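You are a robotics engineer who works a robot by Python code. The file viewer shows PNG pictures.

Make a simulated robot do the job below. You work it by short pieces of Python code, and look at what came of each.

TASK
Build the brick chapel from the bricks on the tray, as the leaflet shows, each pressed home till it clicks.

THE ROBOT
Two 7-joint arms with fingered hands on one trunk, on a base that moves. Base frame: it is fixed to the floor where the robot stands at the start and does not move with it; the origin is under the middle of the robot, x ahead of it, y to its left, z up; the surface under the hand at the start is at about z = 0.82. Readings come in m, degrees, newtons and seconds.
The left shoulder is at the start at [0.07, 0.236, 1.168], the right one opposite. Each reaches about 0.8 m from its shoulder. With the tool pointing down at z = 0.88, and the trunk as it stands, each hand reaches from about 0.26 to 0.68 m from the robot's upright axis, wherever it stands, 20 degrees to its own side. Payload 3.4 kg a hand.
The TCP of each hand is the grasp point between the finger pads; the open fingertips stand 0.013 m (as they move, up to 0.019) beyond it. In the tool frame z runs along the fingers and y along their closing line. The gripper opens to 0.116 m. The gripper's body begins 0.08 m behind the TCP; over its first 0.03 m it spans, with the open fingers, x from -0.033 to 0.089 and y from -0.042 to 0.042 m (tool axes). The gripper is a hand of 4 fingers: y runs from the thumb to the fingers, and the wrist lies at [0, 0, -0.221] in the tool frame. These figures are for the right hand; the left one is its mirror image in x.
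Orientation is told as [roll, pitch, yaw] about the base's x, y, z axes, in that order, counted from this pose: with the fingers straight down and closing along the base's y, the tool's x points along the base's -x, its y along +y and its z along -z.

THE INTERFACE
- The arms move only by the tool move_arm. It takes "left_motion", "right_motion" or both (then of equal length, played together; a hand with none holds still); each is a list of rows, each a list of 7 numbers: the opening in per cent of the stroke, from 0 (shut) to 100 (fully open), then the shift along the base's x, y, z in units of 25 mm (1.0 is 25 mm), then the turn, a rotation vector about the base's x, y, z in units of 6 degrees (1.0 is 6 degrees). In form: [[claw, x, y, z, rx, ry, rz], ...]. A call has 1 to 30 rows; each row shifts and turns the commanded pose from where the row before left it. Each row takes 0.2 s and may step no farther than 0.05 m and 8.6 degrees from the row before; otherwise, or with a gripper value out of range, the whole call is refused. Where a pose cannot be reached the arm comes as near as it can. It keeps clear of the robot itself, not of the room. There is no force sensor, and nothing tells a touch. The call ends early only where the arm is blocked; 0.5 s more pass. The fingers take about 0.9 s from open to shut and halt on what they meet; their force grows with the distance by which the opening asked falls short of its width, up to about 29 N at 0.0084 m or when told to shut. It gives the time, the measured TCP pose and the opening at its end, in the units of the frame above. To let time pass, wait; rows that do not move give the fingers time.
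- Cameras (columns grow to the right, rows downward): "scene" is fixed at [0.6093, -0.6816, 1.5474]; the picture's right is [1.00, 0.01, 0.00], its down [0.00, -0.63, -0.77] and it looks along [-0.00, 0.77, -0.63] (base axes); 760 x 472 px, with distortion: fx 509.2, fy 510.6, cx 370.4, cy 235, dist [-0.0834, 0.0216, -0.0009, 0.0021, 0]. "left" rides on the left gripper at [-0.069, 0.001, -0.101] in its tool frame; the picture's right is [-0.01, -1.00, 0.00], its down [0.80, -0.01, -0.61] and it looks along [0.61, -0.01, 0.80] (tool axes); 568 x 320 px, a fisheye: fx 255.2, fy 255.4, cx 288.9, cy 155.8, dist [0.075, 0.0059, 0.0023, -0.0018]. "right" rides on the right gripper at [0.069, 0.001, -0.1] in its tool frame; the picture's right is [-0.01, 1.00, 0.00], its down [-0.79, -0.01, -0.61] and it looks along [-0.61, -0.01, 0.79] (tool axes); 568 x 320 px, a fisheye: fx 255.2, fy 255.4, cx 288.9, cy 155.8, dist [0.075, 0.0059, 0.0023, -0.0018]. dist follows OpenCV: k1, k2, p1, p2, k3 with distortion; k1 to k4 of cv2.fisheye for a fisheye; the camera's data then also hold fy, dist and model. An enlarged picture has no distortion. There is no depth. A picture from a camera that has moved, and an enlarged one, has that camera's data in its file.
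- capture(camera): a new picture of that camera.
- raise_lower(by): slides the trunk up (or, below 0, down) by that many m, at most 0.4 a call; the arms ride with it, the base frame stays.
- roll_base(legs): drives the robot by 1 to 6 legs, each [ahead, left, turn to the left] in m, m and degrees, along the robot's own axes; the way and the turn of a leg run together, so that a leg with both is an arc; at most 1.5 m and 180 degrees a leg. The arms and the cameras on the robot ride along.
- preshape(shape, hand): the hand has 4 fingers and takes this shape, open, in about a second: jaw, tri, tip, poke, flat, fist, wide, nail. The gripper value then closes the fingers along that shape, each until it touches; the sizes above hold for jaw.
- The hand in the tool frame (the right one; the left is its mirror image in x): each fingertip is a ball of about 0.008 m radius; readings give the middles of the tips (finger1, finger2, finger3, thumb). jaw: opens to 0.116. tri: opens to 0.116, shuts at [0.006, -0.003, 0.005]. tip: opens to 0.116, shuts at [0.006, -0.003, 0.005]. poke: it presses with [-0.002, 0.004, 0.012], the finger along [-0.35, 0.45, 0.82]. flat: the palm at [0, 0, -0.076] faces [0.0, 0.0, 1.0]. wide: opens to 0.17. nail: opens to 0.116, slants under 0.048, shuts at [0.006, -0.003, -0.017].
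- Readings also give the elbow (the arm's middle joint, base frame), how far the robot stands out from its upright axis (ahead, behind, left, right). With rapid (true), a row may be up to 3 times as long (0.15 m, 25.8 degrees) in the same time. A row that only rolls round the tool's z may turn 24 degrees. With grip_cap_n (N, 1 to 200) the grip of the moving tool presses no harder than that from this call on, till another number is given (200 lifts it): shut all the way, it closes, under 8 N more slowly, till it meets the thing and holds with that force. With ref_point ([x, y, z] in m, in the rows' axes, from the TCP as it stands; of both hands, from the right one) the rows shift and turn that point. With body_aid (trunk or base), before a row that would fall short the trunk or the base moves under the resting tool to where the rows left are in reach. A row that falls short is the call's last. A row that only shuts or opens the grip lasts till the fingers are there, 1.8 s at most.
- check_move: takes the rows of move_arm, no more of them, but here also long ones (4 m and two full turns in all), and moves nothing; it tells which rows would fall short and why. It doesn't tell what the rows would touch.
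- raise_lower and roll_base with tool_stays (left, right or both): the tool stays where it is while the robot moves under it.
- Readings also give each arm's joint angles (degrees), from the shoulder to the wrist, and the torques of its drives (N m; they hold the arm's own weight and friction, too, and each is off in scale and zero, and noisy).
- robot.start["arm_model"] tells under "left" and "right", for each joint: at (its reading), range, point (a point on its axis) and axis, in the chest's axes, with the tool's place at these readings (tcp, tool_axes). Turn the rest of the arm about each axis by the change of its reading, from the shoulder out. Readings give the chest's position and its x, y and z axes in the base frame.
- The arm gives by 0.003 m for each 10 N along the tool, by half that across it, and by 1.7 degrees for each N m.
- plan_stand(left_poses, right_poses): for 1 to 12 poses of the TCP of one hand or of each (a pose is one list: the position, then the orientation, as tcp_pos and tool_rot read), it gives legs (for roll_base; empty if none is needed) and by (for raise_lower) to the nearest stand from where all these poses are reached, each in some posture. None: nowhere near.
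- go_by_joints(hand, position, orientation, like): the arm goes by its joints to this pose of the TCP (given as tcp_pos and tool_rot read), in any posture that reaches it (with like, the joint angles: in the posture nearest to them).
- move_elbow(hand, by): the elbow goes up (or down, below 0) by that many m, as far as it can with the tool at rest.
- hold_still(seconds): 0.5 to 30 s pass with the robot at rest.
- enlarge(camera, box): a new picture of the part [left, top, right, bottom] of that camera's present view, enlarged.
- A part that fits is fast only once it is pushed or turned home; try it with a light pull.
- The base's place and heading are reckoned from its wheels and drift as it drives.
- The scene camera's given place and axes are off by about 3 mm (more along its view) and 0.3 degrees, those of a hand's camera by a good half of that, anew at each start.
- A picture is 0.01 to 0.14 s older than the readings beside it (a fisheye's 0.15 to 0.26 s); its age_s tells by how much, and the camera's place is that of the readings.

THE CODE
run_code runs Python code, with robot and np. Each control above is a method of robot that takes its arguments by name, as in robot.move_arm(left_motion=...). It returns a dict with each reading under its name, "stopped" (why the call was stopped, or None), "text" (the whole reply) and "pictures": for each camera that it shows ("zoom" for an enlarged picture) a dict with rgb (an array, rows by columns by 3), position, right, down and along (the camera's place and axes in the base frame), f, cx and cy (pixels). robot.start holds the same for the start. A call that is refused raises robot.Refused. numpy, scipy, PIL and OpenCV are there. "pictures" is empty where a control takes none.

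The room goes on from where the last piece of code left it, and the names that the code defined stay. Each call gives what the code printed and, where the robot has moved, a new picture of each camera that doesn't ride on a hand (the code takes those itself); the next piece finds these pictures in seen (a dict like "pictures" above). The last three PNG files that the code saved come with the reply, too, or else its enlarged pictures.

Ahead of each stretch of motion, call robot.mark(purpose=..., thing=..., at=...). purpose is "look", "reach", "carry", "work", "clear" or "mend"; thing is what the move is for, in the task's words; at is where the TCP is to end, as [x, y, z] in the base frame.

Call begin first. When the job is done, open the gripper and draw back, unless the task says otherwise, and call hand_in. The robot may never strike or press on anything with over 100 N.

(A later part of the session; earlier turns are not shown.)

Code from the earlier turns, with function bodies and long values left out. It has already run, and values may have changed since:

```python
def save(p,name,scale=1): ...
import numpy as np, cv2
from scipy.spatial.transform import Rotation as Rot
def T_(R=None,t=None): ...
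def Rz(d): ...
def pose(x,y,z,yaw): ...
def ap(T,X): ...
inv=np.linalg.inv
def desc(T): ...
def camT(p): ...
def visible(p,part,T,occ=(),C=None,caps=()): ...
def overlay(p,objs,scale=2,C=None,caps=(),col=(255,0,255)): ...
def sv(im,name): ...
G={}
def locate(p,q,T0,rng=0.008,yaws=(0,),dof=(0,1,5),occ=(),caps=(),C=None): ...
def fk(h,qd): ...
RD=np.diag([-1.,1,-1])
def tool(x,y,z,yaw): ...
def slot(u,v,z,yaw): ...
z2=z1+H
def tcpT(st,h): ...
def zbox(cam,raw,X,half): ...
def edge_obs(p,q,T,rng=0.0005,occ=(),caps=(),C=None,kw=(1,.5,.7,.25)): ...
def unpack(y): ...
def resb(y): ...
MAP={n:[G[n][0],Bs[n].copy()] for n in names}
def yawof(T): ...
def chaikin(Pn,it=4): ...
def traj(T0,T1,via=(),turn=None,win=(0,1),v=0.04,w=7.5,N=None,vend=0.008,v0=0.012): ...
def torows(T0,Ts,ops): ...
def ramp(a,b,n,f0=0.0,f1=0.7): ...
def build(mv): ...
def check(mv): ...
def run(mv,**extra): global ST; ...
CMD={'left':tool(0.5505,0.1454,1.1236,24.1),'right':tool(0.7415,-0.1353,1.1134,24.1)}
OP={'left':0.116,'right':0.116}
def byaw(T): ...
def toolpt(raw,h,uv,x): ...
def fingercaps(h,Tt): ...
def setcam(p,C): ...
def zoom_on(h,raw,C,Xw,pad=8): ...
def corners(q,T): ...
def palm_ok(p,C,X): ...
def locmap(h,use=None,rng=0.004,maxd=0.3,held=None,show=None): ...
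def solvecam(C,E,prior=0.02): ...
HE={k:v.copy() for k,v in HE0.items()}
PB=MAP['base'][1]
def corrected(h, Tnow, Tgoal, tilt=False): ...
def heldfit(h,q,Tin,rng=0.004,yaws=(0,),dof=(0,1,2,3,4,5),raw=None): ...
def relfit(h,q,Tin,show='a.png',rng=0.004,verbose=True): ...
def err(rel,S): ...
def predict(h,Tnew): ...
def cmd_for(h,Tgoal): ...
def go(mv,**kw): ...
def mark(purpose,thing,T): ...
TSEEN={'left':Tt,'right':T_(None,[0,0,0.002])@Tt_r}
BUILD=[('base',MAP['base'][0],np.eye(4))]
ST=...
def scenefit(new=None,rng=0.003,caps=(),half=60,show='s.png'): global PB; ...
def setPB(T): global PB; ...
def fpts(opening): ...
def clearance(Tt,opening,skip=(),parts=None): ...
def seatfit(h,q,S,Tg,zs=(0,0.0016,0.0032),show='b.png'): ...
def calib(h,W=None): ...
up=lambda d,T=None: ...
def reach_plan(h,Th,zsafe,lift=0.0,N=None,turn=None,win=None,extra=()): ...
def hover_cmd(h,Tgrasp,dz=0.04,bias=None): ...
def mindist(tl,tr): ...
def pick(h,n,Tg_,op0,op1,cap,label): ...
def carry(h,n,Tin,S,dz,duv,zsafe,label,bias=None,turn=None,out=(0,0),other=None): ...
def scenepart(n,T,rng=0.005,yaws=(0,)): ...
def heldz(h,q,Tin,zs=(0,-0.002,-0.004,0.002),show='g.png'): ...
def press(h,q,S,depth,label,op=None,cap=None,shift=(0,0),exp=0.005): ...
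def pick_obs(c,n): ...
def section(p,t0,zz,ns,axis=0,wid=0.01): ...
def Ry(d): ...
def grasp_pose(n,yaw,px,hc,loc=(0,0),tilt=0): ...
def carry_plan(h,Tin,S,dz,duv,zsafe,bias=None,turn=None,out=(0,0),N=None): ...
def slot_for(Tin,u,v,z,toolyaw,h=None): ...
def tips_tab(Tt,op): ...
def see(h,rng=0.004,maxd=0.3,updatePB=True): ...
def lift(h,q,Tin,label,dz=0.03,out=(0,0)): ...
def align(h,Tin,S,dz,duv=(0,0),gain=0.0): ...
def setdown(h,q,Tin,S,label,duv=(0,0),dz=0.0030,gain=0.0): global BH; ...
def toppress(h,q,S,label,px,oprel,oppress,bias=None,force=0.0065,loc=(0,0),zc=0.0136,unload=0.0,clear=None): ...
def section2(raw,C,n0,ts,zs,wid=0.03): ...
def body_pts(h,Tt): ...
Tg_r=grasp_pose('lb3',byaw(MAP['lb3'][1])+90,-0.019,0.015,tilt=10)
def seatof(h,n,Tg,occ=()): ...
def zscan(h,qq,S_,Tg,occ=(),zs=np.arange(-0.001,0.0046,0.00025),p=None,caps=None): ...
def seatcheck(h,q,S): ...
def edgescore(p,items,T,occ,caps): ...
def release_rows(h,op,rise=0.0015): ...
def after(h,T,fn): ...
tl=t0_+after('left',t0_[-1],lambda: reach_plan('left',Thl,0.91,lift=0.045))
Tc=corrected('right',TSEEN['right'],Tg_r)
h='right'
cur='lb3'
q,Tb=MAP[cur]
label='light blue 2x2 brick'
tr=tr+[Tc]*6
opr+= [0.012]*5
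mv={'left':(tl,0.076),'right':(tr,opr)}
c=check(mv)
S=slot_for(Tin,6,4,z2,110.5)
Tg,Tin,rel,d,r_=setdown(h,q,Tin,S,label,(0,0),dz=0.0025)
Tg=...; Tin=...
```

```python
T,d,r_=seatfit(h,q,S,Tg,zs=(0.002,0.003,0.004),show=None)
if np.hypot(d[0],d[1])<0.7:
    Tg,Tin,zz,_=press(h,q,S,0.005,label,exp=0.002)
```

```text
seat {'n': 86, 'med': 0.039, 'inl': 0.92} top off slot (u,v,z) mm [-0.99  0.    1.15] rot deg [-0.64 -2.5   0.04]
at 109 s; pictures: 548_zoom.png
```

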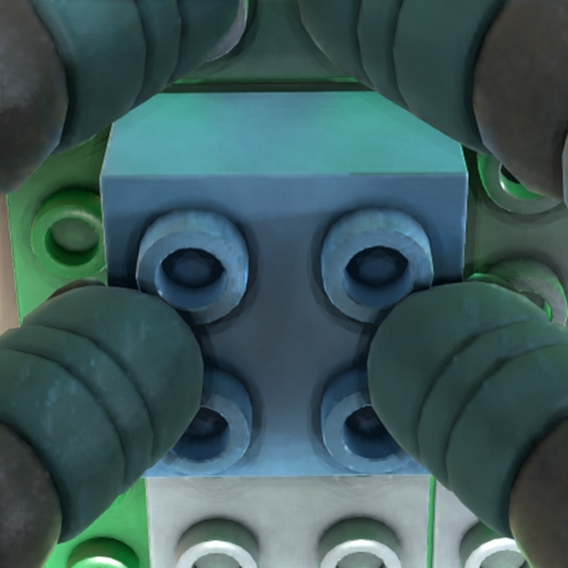

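```python
_fc=fingercaps
def fingercaps(h,Tt): return [(a,b,r_-0.0018) for a,b,r_ in _fc(h,Tt)]
T,d,r_=seatfit(h,q,S,Tg,zs=(0.001,0.002,0.003),show=None)
Tg,Tin,zz,_=press(h,q,S,0.005,label,exp=0.003)
T,d,r_=seatfit(h,q,S,Tg,zs=(0,0.001,0.002,0.003),show=None)
```

```text
seat {'n': 134, 'med': 0.054, 'inl': 0.91} top off slot (u,v,z) mm [-0.96  0.    1.21] rot deg [-0.56 -2.49  0.02]
right t=109.7 rows 2 read-cmd mm [-2.3 -0.4  7.6] deg [ 0.4  0.1 -0.2] open 0.01 q [83.6, 22.3, -93.4, 77.3, -99.6, 91.1, 58.8]
build {'n': 1741, 'med': 0.106, 'inl': 0.83} tcp-cmd mm [-2.26 -1.01  8.22] rot [ 0.08  0.43 -0.39]
height scan: best 2.25 mm score at 0/1/2/3/4: [1.92 1.86 2.54 2.2  1.55] n 146
in hand pos mm [ 21.99  -0.64 -30.23] rpy [  9.77  -0.4  -89.89]
[6.4, 0.39, 1.94, -0.51, -0.01, -0.57, -0.05] [[0.0193, 0.0062, 0.0025], [-0.0185, 0.0151, 0.0038], [-0.0193, -0.0151, 0.004], [0.0188, -0.0073, 0.003]]
seat {'n': 141, 'med': 0.042, 'inl': 0.93} top off slot (u,v,z) mm [-0.6   0.08  0.36] rot deg [ 0.12 -2.45 -0.36]
at 110 s; pictures: scene, b.png
```

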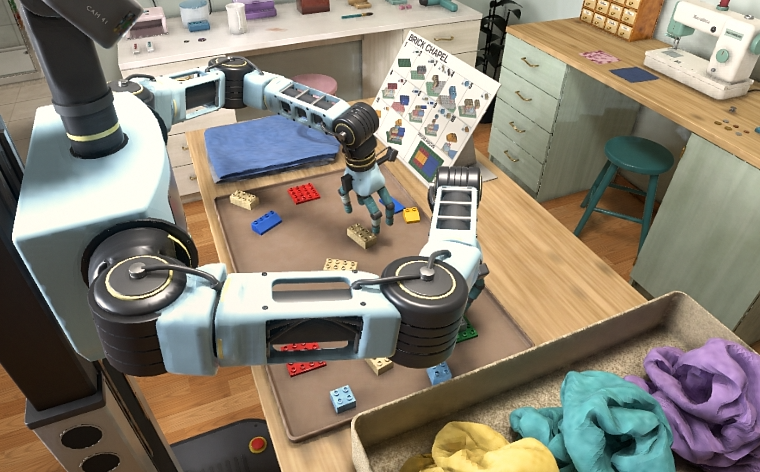

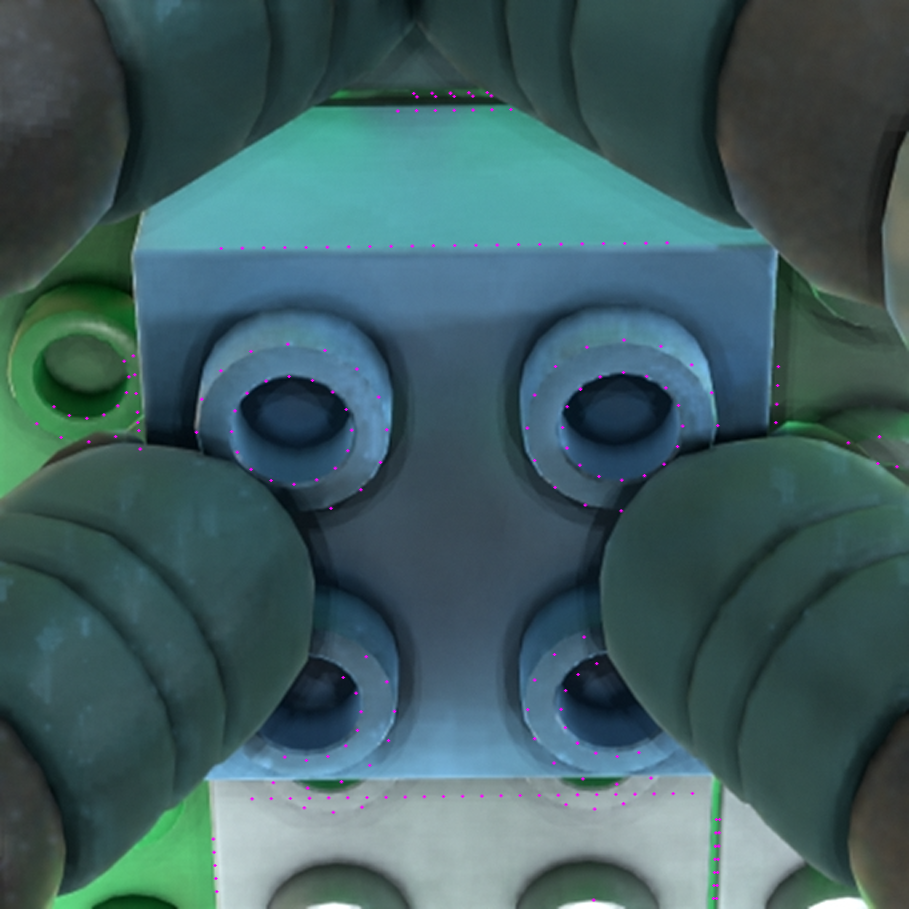

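```python
BUILD.append((cur,q,S)); setPB(PB); Slast=S
cur='lb2'; q,Tb=MAP[cur]
Tg_=grasp_pose(cur,byaw(Tb)+90,-0.019,0.0155,tilt=10); print(clearance(Tg_,0.044,[cur]),tips_tab(Tg_,0.044),np.round(body_pts('right',Tg_),3)[-4:])
Th=hover_cmd(h,Tg_,bias=(-0.001,-0.003,0.001))
tr=reach_plan(h,Th,0.935,lift=0.045)
mv={h:(tr,[0.022,0.026]+ramp(0.026,0.044,len(tr)-2,0.2,0.9))}; c=check(mv); print(c); assert c.startswith('every')
mark('reach','second light blue 2x2 brick',Th); go(mv)
Tt,pics,items,C2,raw=see(h); save(raw,'r.png',2)
Tg=inv(Tt)@PB
zz,p=zscan(h,G['lb3'][0],Slast,Tg); T,d,r_=seatfit(h,G['lb3'][0],Slast,Tg,zs=(0,0.001,0.002,0.003))
```

```text
[(np.float64(33.3), 'tan1'), (np.float64(46.0), 'base'), (np.float64(58.6), 'gray1')] [[632.5, -458.4, 15.5], [573.1, -449.5, 15.5], [627.0, -495.4, 22.1], [567.6, -486.5, 22.1]] [[ 0.633 -0.537  0.938]
 [ 0.55  -0.525  0.938]
 [ 0.631 -0.551  0.94 ]
 [ 0.548 -0.538  0.94 ]]
every row is in reach (8 rows)
right t=112.0 rows 8 read-cmd mm [-2.8  1.7 -0.4] deg [-0.1 -0.  -0.2] open 0.0434 q [85.1, 50.1, -95.9, 107.6, -99.9, 91.1, 67.9]
seen ['lb2', 'tan22'] med px 0.36 tcp-cmd mm [-1.77 -0.89  0.35] rot [-0.34  0.17 -0.35] plate moved [ 2.78  1.73 -0.11]
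height scan: best 0.25 mm score at 0/1/2/3/4: [1.6  1.13 1.1  1.18 1.06] n 145
seat {'n': 47, 'med': 0.034, 'inl': 0.94} top off slot (u,v,z) mm [ 3.32 -1.37  2.66] rot deg [-0.57 -0.46  0.2 ]
at 112 s; pictures: scene, r.png, b.png
```

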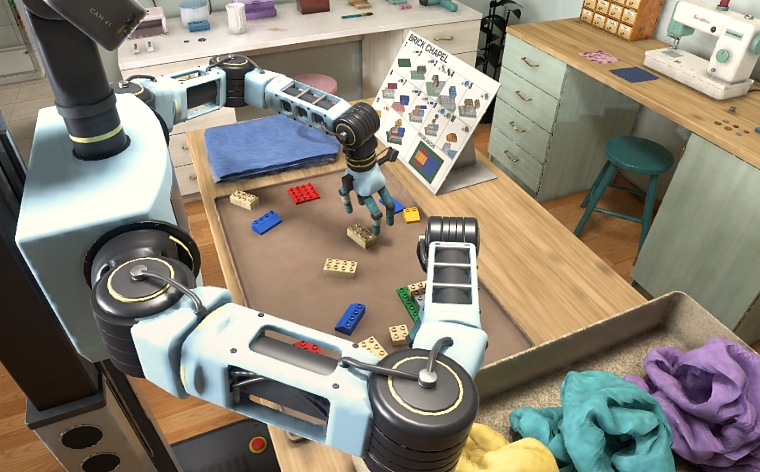

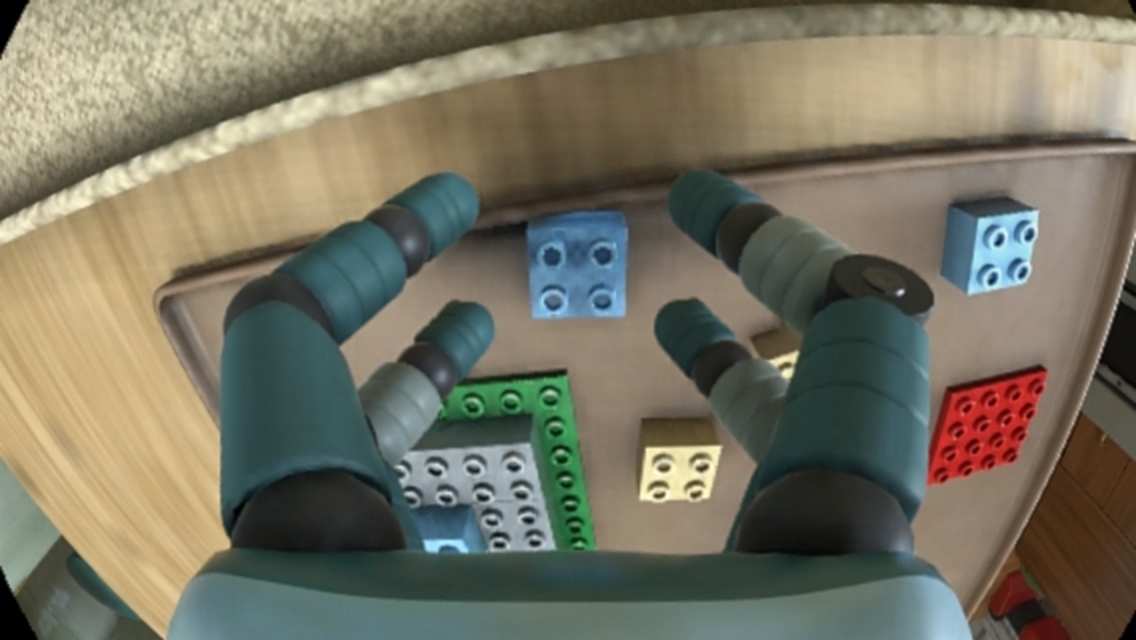

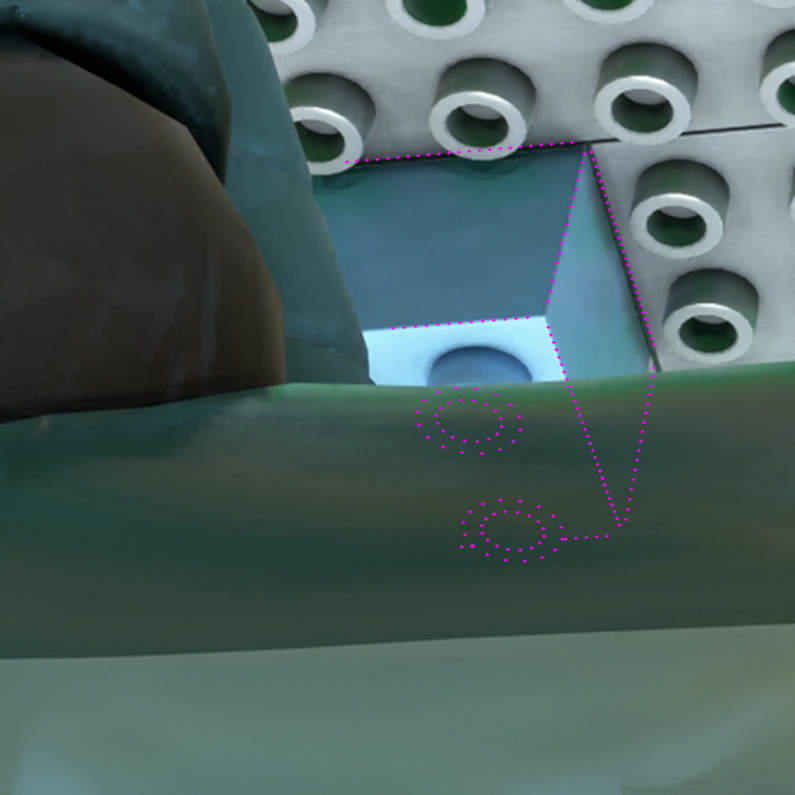

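```python
label='second light blue 2x2 brick'
Tin,info=pick(h,cur,Tg_,0.044,0.012,6,label)
assert info['inl']>0.7
S=slot_for(Tin,6,2,z2,20.5); print(desc(S))
Tg,Tin,rel=carry(h,cur,Tin,S,0.010,(0,-0.004),0.93,label,bias=(-0.0015,-0.001,-0.0005),out=(0,0.01))
```

```text
right t=118.1 rows 5 read-cmd mm [-1.7  0.3  1.7] deg [-0.2  0.1  0.1] open 0.0257 q [81.2, 49.3, -97.9, 105.2, -103.6, 86.8, 67.0]
[[0.019, 0.0137, 0.0017], [-0.0189, 0.0216, 0.0039], [-0.0189, -0.022, 0.0039], [0.0189, -0.0159, 0.0024]] [12.91, 0.89, 6.71, 0.1, -0.19, 0.23, -0.05]
in hand pos mm [ 22.8   -1.03 -19.  ] rpy [  9.9   -0.73 -89.92] {'n': 267, 'med': 0.043, 'inl': 0.93}
pos mm [ 16.  -16.   25.6] rpy [0. 0. 0.]
right t=123.2 rows 17 read-cmd mm [-2.   1.8  1.4] deg [-0.2 -0.1  0.1] open 0.0257 q [81.5, 28.3, -90.7, 85.3, -88.7, 89.6, 150.4]
build {'n': 1077, 'med': 0.074, 'inl': 0.87} tcp-cmd mm [-1.09  0.14 -0.7 ] rot [ 0.16 -0.4  -0.14]
held {'n': 284, 'med': 0.043, 'inl': 0.98} in hand pos mm [ 22.84  -1.1  -18.99] rpy [  9.67  -0.68 -90.14]
off slot (u,v,z) mm [-0.8  -3.01  9.94] rot deg [ 0.1  -0.68 -0.38]
[14.59, 0.72, 6.88, 0.02, 0.02, 0.08, -0.07] [[0.019, 0.0137, 0.0017], [-0.0189, 0.0216, 0.0039], [-0.0189, -0.022, 0.0039], [0.0189, -0.0159, 0.0024]]
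at 126 s; pictures: scene, g.png, a.png
```

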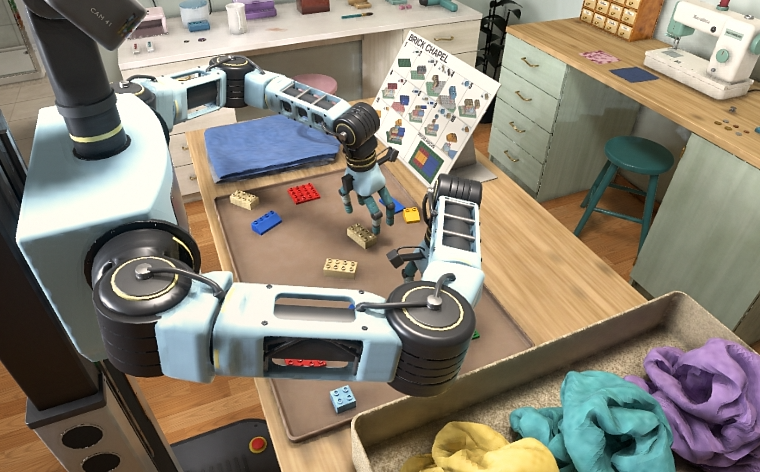

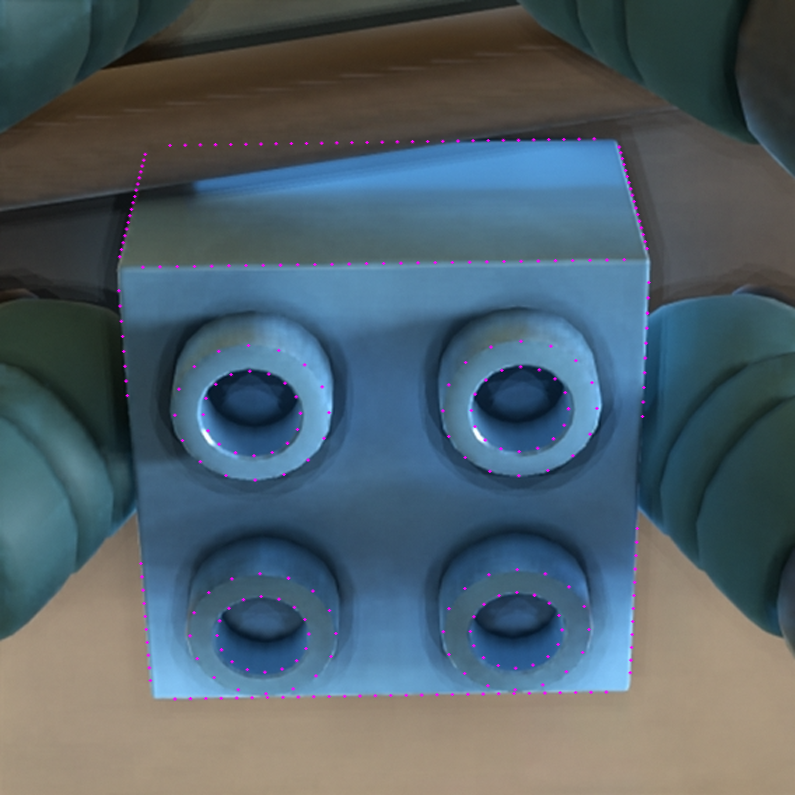

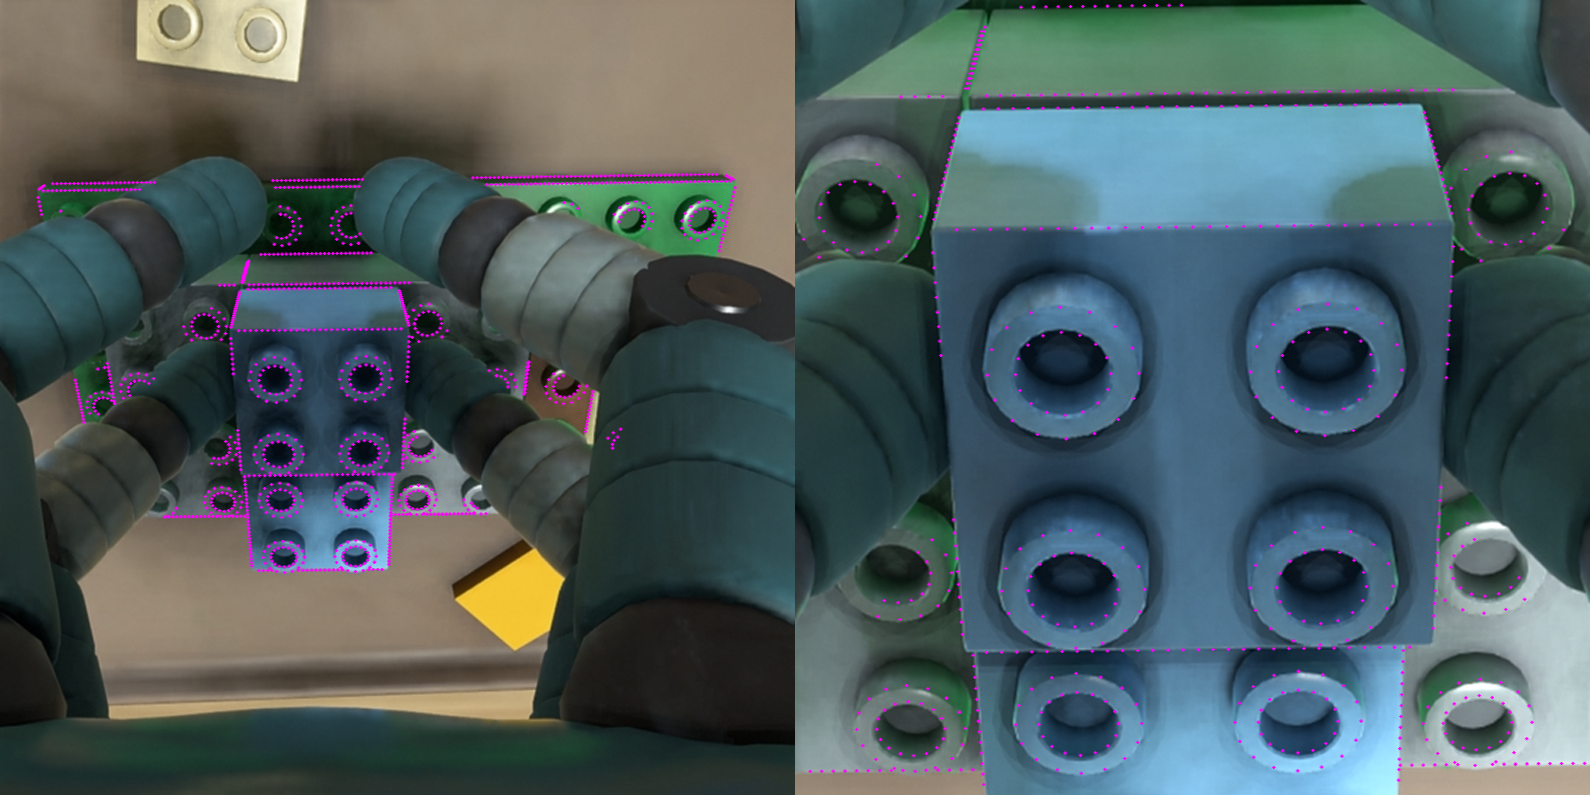

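```python
def toppress(h,q,S,label,px,oprel,oppress,bias=None,force=0.0065,loc=(0,0),zc=0.0136,unload=0.0,clear=None,level=True,cap=9):
    """let go, bring the tips of the pair at tool x=px onto the part's top, press"""
    bias=BH if bias is None else np.array(bias)
    R0=CMD[h][:3,:3]; R=Rz(yawof(CMD[h]))@RD if level else R0
    rv=Rot.from_matrix(R@R0.T).as_rotvec(); Ri=lambda s: Rot.from_rotvec(rv*s).as_matrix()@R0
    k0=np.array([px,0,0.009])
    seat=ap(PB@S,[loc[0],loc[1],q.h])+[0,0,zc-0.009]-bias        # of the point k0
    free=seat+[0,0,0.0039+(clear or (0.0082 if len(q.studs) else 0.005))]
    a=ap(CMD[h],k0)+[0,0,unload]; o0=OP[h]; W=[]
    if unload>0: W.append((a,0,o0))
    W.append((a+[0,0,0.0005],0,oprel))
    W.append((np.r_[a[:2],a[2]+0.55*(free[2]-a[2])],0.2,oprel))
    W.append((np.r_[(a[:2]+free[:2])/2,free[2]],0.6,oprel))
    n=max(2,int(np.ceil((oprel-oppress)/0.021)))
    for k in range(1,n+1): W.append((free+[0,0,0.0015 if k<n else 0.0],1,oprel+(oppress-oprel)*k/n))
    end=seat-[0,0,force]; L=free[2]-end[2]; m=int(np.ceil(L/0.0045))
    for k in range(1,m+1):
        s=k/m; W.append((free+(end-free)*(s*s*(3-2*s)*0.5+0.5*s),1,oppress))
    mv={h:([T_(Ri(s),p-Ri(s)@k0) for p,s,o in W],[o for p,s,o in W])}; c_=check(mv); assert c_.startswith('every'),c_
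    mark('work',label,mv[h][0][-1]); go(mv,grip_cap_n=cap)
    TSEEN[h]=T_(TSEEN[h][:3,:3],seat+bias-R@k0)
    return seatcheck(h,q,S)
Tg,Tin,rel,d,r_=setdown(h,q,Tin,S,label,(0,-0.0002),dz=0.0025)
if np.hypot(d[0],d[1])<0.8 and abs(r_[2])<1.2:
    Tg,Tin,zz,_=toppress(h,q,S,label,-0.019,0.044,0.005,force=0.005)
    T,d,r_=seatfit(h,q,S,Tg,zs=(0,0.001,0.002,0.003),show=None)
```

```text
right t=127.1 rows 3 read-cmd mm [-1.1  0.   2.1] deg [-0.2 -0.1 -0.3] open 0.0257 q [80.9, 28.1, -91.0, 84.2, -89.0, 89.1, 149.5]
build {'n': 1090, 'med': 0.078, 'inl': 0.86} tcp-cmd mm [-0.8  -0.55  0.47] rot [ 0.21 -0.46 -0.52]
held {'n': 285, 'med': 0.042, 'inl': 0.97} in hand pos mm [ 22.92  -1.14 -19.11] rpy [  9.56  -0.57 -90.14]
off slot (u,v,z) mm [ 0.98 -0.08  3.57] rot deg [ 0.06 -0.56 -0.39]
[14.45, 0.78, 6.7, 0.56, 0.01, 0.05, -0.04] [[0.019, 0.0137, 0.0017], [-0.0189, 0.0216, 0.0039], [-0.0189, -0.022, 0.0039], [0.0189, -0.0159, 0.0024]]
at 130 s; pictures: scene, a.png
```

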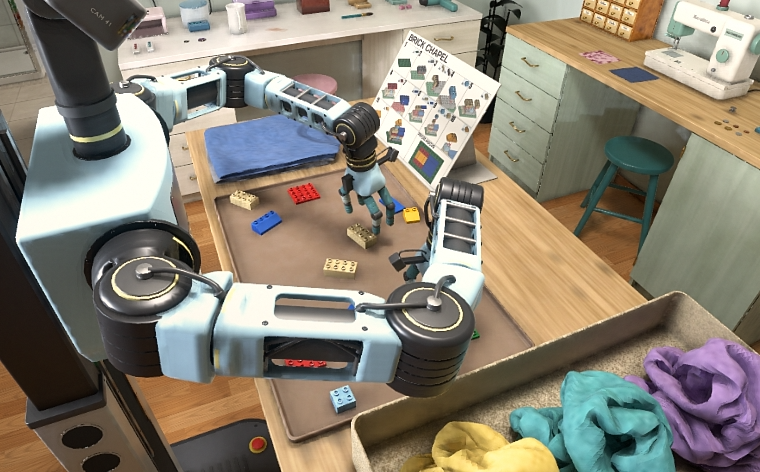

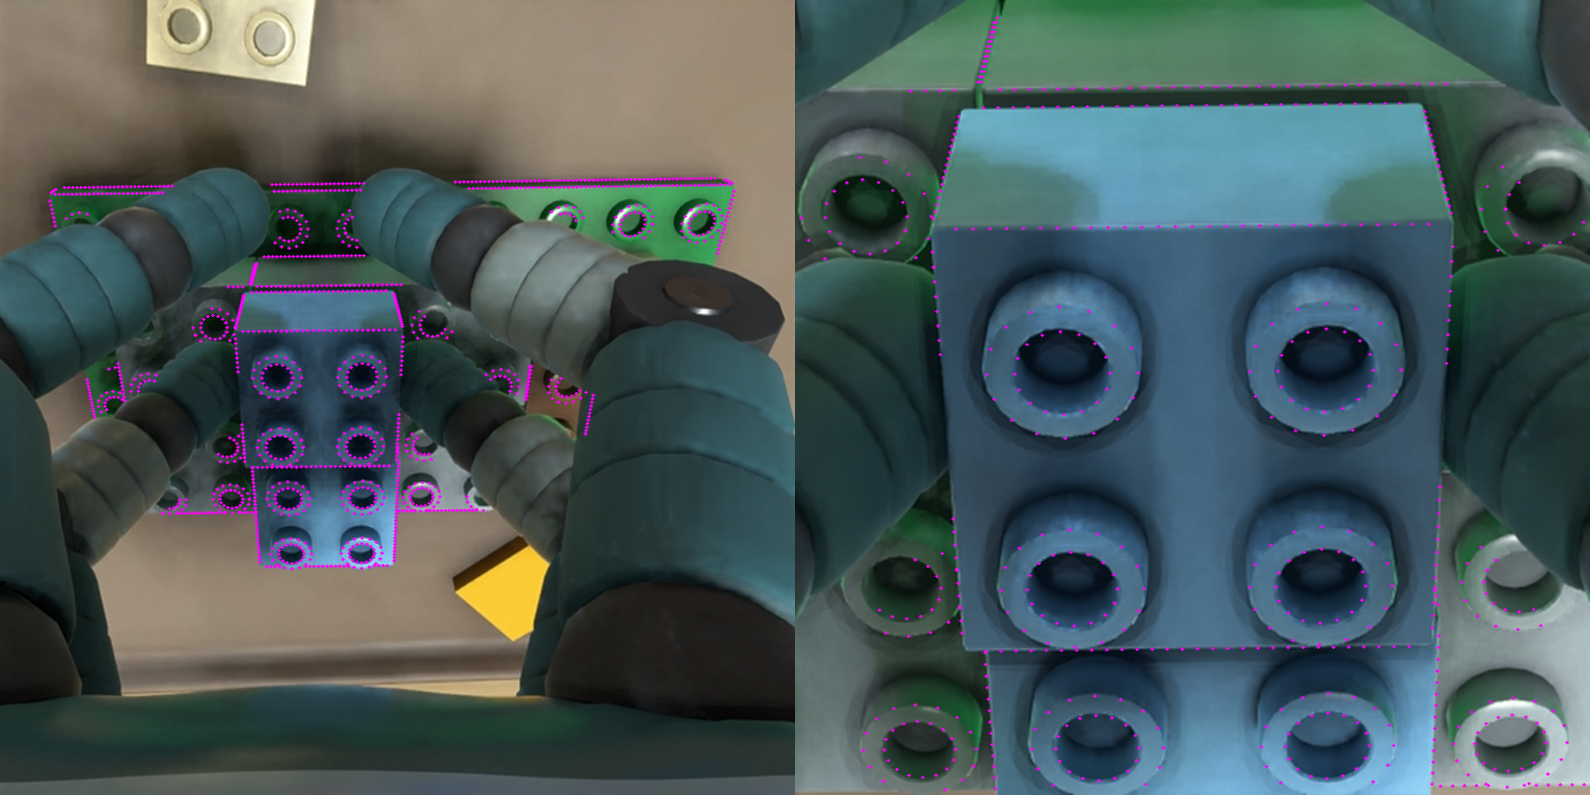

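```python
def nudge(h,q,Tin,S,label,dz=0.0018,duv=(0,0)):
    global BH
    Tc=align(h,Tin,S,dz,duv)
    Tm=Tc.copy(); Tm[2,3]=CMD[h][2,3]
    mark('carry',label,Tc); go({h:([Tm,Tc],OP[h])})
    Tg,Tin,rel,_=relfit(h,q,Tin,rng=0.002,dzs=(0,0.0015)); d,r_=err(rel,S); print(ST[h+'_joint torques'])
    BH[:2]=(TSEEN[h][:3,3]-CMD[h][:3,3])[:2]
    return Tg,Tin,rel,d,r_
Tg,Tin,rel,d,r_=nudge(h,q,Tin,S,label)
if np.hypot(d[0],d[1])<0.8 and abs(r_[2])<1.2:
    Tg,Tin,zz,_=toppress(h,q,S,label,-0.019,0.044,0.005,force=0.005)
    T,d,r_=seatfit(h,q,S,Tg,zs=(0,0.001,0.002,0.003),show=None)
```

```text
right t=130.5 rows 2 read-cmd mm [-2.1  0.7  3.1] deg [-0.1 -0.2 -0.1] open 0.0261 q [80.8, 27.7, -91.1, 83.8, -89.2, 89.0, 149.0]
build {'n': 1079, 'med': 0.079, 'inl': 0.85} tcp-cmd mm [-0.84 -0.03  0.51] rot [ 0.15 -0.45 -0.49]
held {'n': 280, 'med': 0.045, 'inl': 0.96} in hand pos mm [ 22.87  -1.5  -18.43] rpy [  9.65  -0.42 -90.3 ]
off slot (u,v,z) mm [-0.08  0.21  2.51] rot deg [ 0.12 -0.49 -0.16]
[12.84, -0.45, 5.83, 0.05, 0.05, -0.18, -0.12]
right t=138.3 rows 9 read-cmd mm [-1.3  1.   6.8] deg [ 0.3 -0.5 -0.4] open 0.0079 q [82.2, 32.7, -91.9, 95.7, -97.6, 84.1, 156.5]
build {'n': 1331, 'med': 0.097, 'inl': 0.85} tcp-cmd mm [-0.63  0.84  6.23] rot [ 0.61 -0.29 -0.42]
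height scan: best 0.25 mm score at 0/1/2/3/4: [3.1  2.15 1.35 1.39 1.42] n 89
in hand pos mm [ 18.21  -0.87 -34.13] rpy [ -0.48  -0.46 -90.14]
[7.29, -0.12, 1.96, 0.04, 0.12, 0.01, -0.07] [[0.0191, 0.0051, 0.0016], [-0.0184, 0.0108, 0.0032], [-0.0195, -0.0108, 0.004], [0.0186, -0.0068, 0.0018]]
seat {'n': 80, 'med': 0.056, 'inl': 0.97} top off slot (u,v,z) mm [ 0.06  0.94 -0.73] rot deg [ 1.06 -0.79 -0.08]
at 138 s; pictures: scene, a.png, b.png
```

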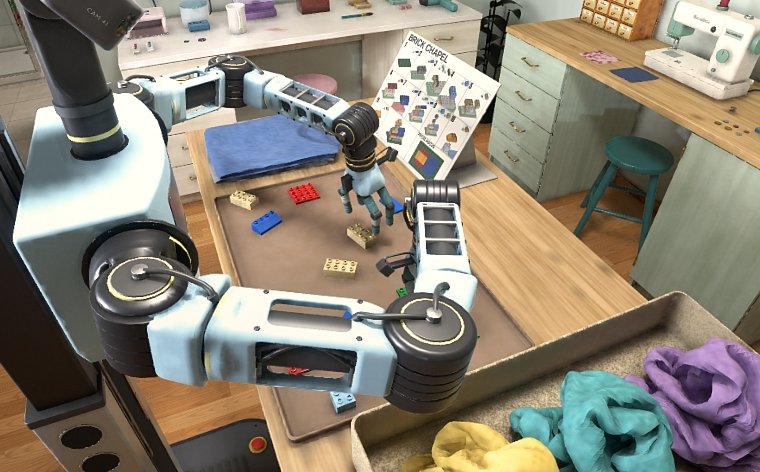

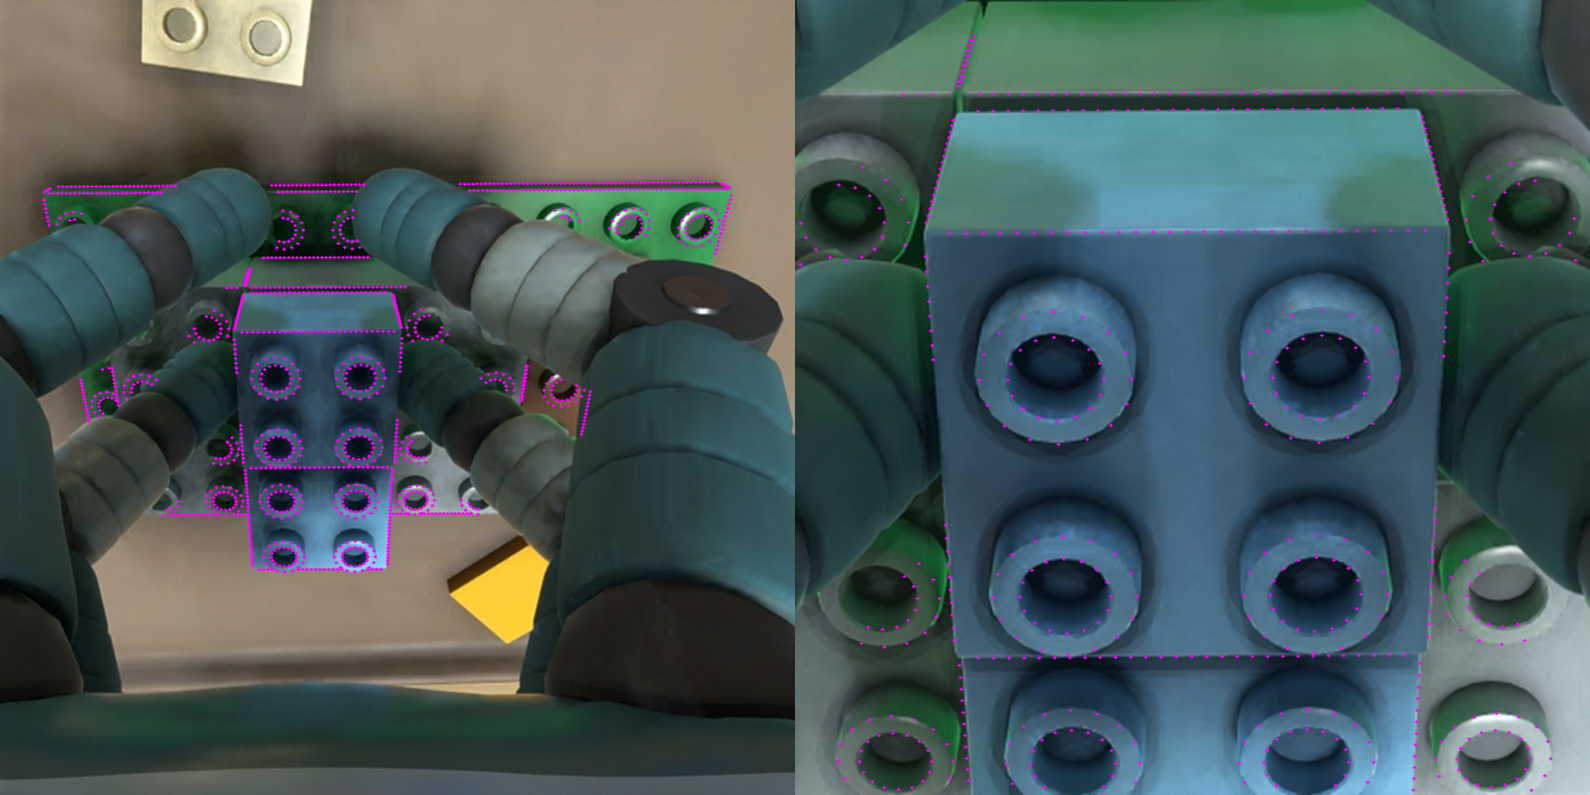

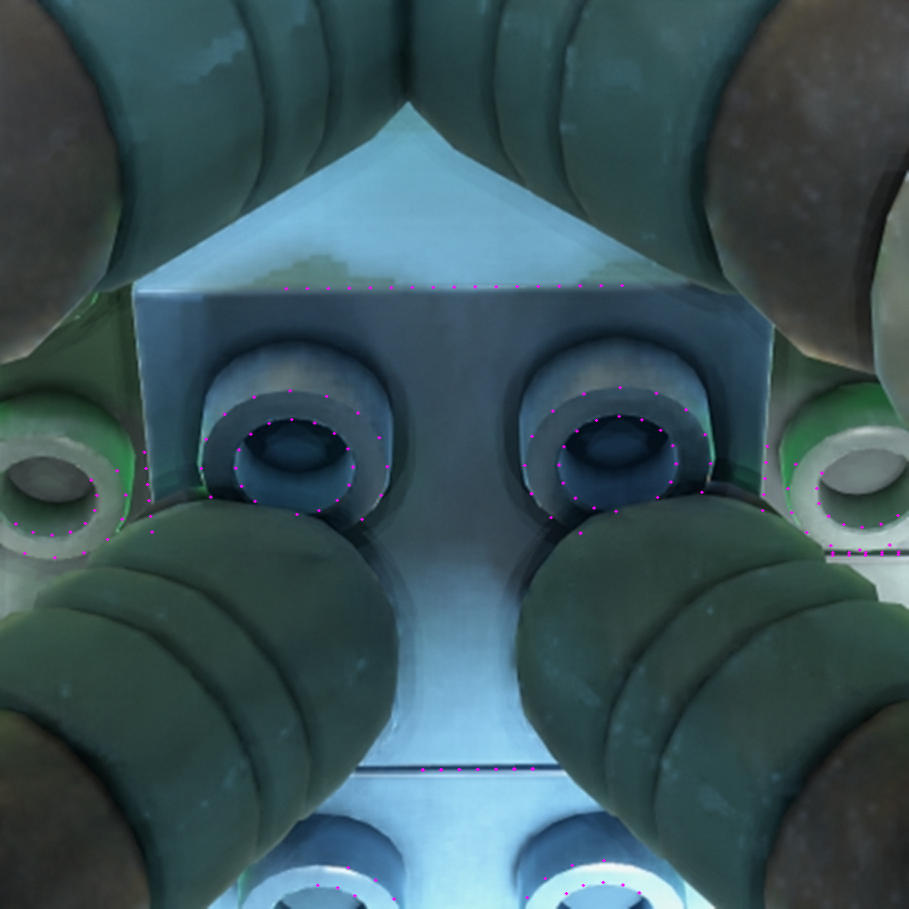

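```python
BUILD.append((cur,q,S)); setPB(PB)
def goto_pick(h,n,Tg_,op,label,bias,zsafe=0.92,lift=0.04,first=None,other=None,delay=0,turn=None,dz=0.04,extra=()):
    Th=hover_cmd(h,Tg_,dz,bias)
    pre=[];opre=[]
    tr=reach_plan(h,Th,zsafe,lift=lift,turn=turn,extra=extra)
    o1=OP[h]+0.012 if first is None else first
    ops=[o1,o1]+ramp(o1,op,len(tr)-2,0.15,0.85) if lift>0 else ramp(OP[h],op,len(tr),0.1,0.85)
    mv={h:([CMD[h]]*delay+tr,[OP[h]]*delay+ops)}
    if other: mv.update(other); print('hands',mindist(mv['left'][0],mv['right'][0]))
    c=check(mv); assert c.startswith('every'),c
    mark('reach',label,Th); go(mv)
    Tt,pics,items,C2,raw=see(h); save(raw,'r.png',1.5)
cur='tan1'; q,Tb=MAP[cur]; label='tan 2x4 brick'
Tg_=grasp_pose(cur,byaw(Tb)-90,-0.019,0.015); print(clearance(Tg_,0.076,[cur]))
goto_pick(h,cur,Tg_,0.076,label,(-0.0015,0,0),zsafe=0.92,lift=0.035,first=0.02)
```

```text
[(np.float64(10.4), 'bs1'), (np.float64(28.7), 'lb1'), (np.float64(29.3), 'red1')]
right t=140.9 rows 7 read-cmd mm [-3.9  0.7  0.5] deg [-0.1  0.   0.1] open 0.0775 q [78.8, 51.0, -93.9, 129.7, -103.6, 84.9, 159.7]
  skip build {'n': 1494, 'med': 0.28, 'inl': 0.36}
seen ['tan1', 'tan22'] med px 0.32 tcp-cmd mm [-3.2  -0.85  0.3 ] rot [ 0.01  0.1  -0.02]
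at 141 s; pictures: scene, r.png
```

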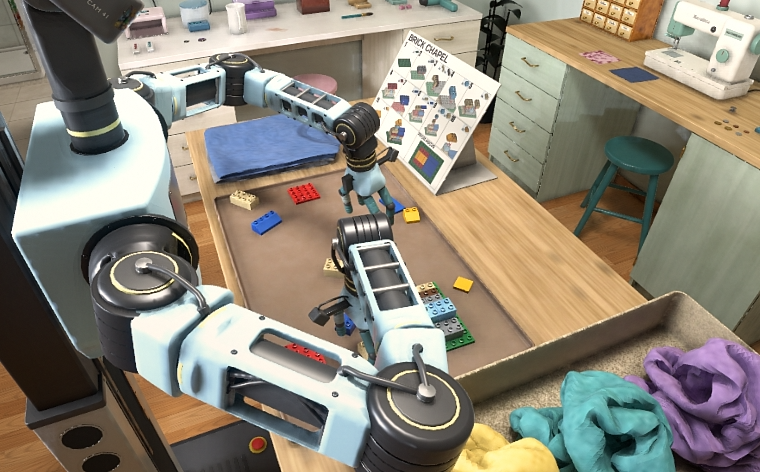

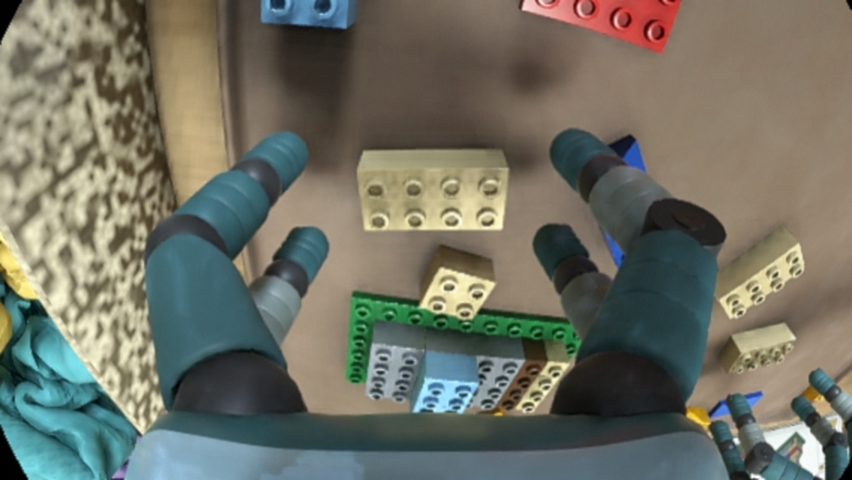

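```python
_vis=visible
def visible(p,part,T,occ=(),C=None,caps=()):
    v=_vis(p,part,T,occ,C,caps)
    if p['rgb'].shape[1]==568:
        C_=camT(p) if C is None else C; Y=(ap(T,part.X)-C_[:3,3])@C_[:3,:3]; v&=Y[:,1]<0.475*Y[:,2]
    return v
def handplate(h,rng=0.01):
    raw=robot.capture(camera=h)['pictures'][h]; C=TSEEN[h]@HE[h]; caps=fingercaps(h,TSEEN[h])
    its=[(qq,S_) for n,qq,S_ in BUILD]; X=np.vstack([corners(qq,PB@S_) for qq,S_ in its])
    p=zoom_on(h,raw,C,X,pad=10); occ=[v for k,v in MAP.items() if k not in [b[0] for b in BUILD]]
    T2,info=locate(p,its,PB,rng,yaws=(-3,-1.5,0,1.5,3),caps=caps,occ=occ); print('plate moved',desc(inv(PB)@T2),info)
    sv(overlay(p,[(a,T2@b) for a,b in its],2,caps=caps),'a.png'); return T2,info
T2,info=handplate(h)
if info['inl']>0.6: setPB(T2)
```

```text
plate moved pos mm [ 7.65 -8.26  0.  ] rpy [0.  0.  1.1] {'n': 1793, 'med': 0.224, 'inl': 0.46}
at 141 s; pictures: a.png
```

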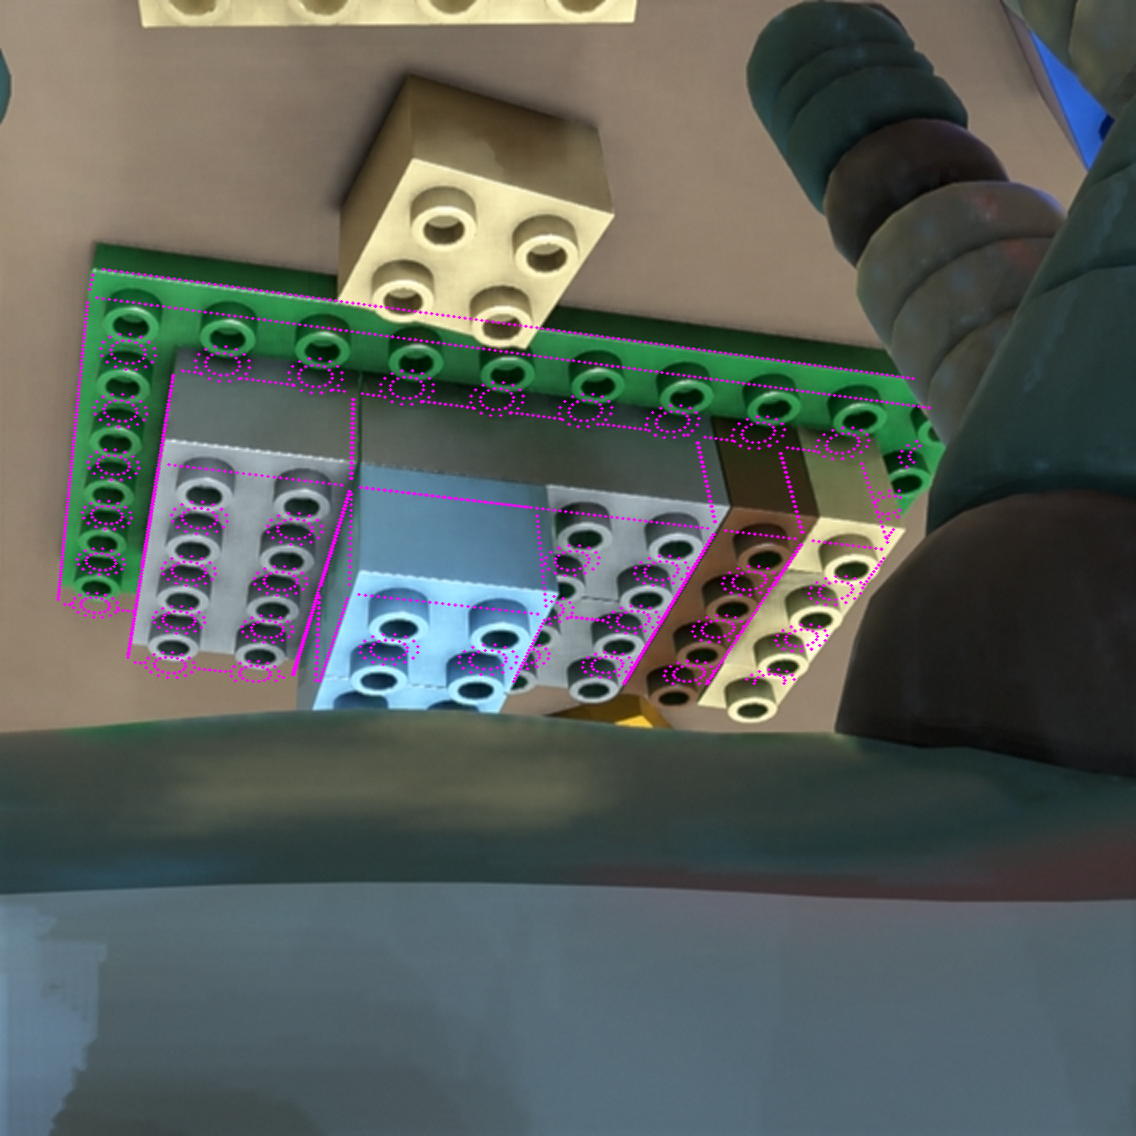

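```python
PBold=PB.copy(); setPB(PB@pose(0.0076,-0.016,0,1.0))
T2,info=handplate(h,0.006)
if info['inl']>0.6: setPB(T2)
print(desc(inv(PBold)@PB),desc(PB))
print('tan22 in plate frame',desc(inv(PB)@MAP['tan22'][1]))
Tp_,i1=scenefit(None,0.003,show='s.png')
```

```text
plate moved pos mm [0.17 0.98 0.  ] rpy [0.   0.   0.12] {'n': 2489, 'med': 0.178, 'inl': 0.56}
pos mm [  7.6 -16.    0. ] rpy [0. 0. 1.] pos mm [728.91 -55.15 822.  ] rpy [  0.     0.   -68.28]
tan22 in plate frame pos mm [ 23.16 -74.2    0.  ] rpy [ 0.    0.   80.72]
plate moved pos mm [-0.03  1.23  0.  ] rpy [0.   0.   0.04] {'n': 1973, 'med': 0.158, 'inl': 0.61}
at 141 s; pictures: a.png, s.png
```

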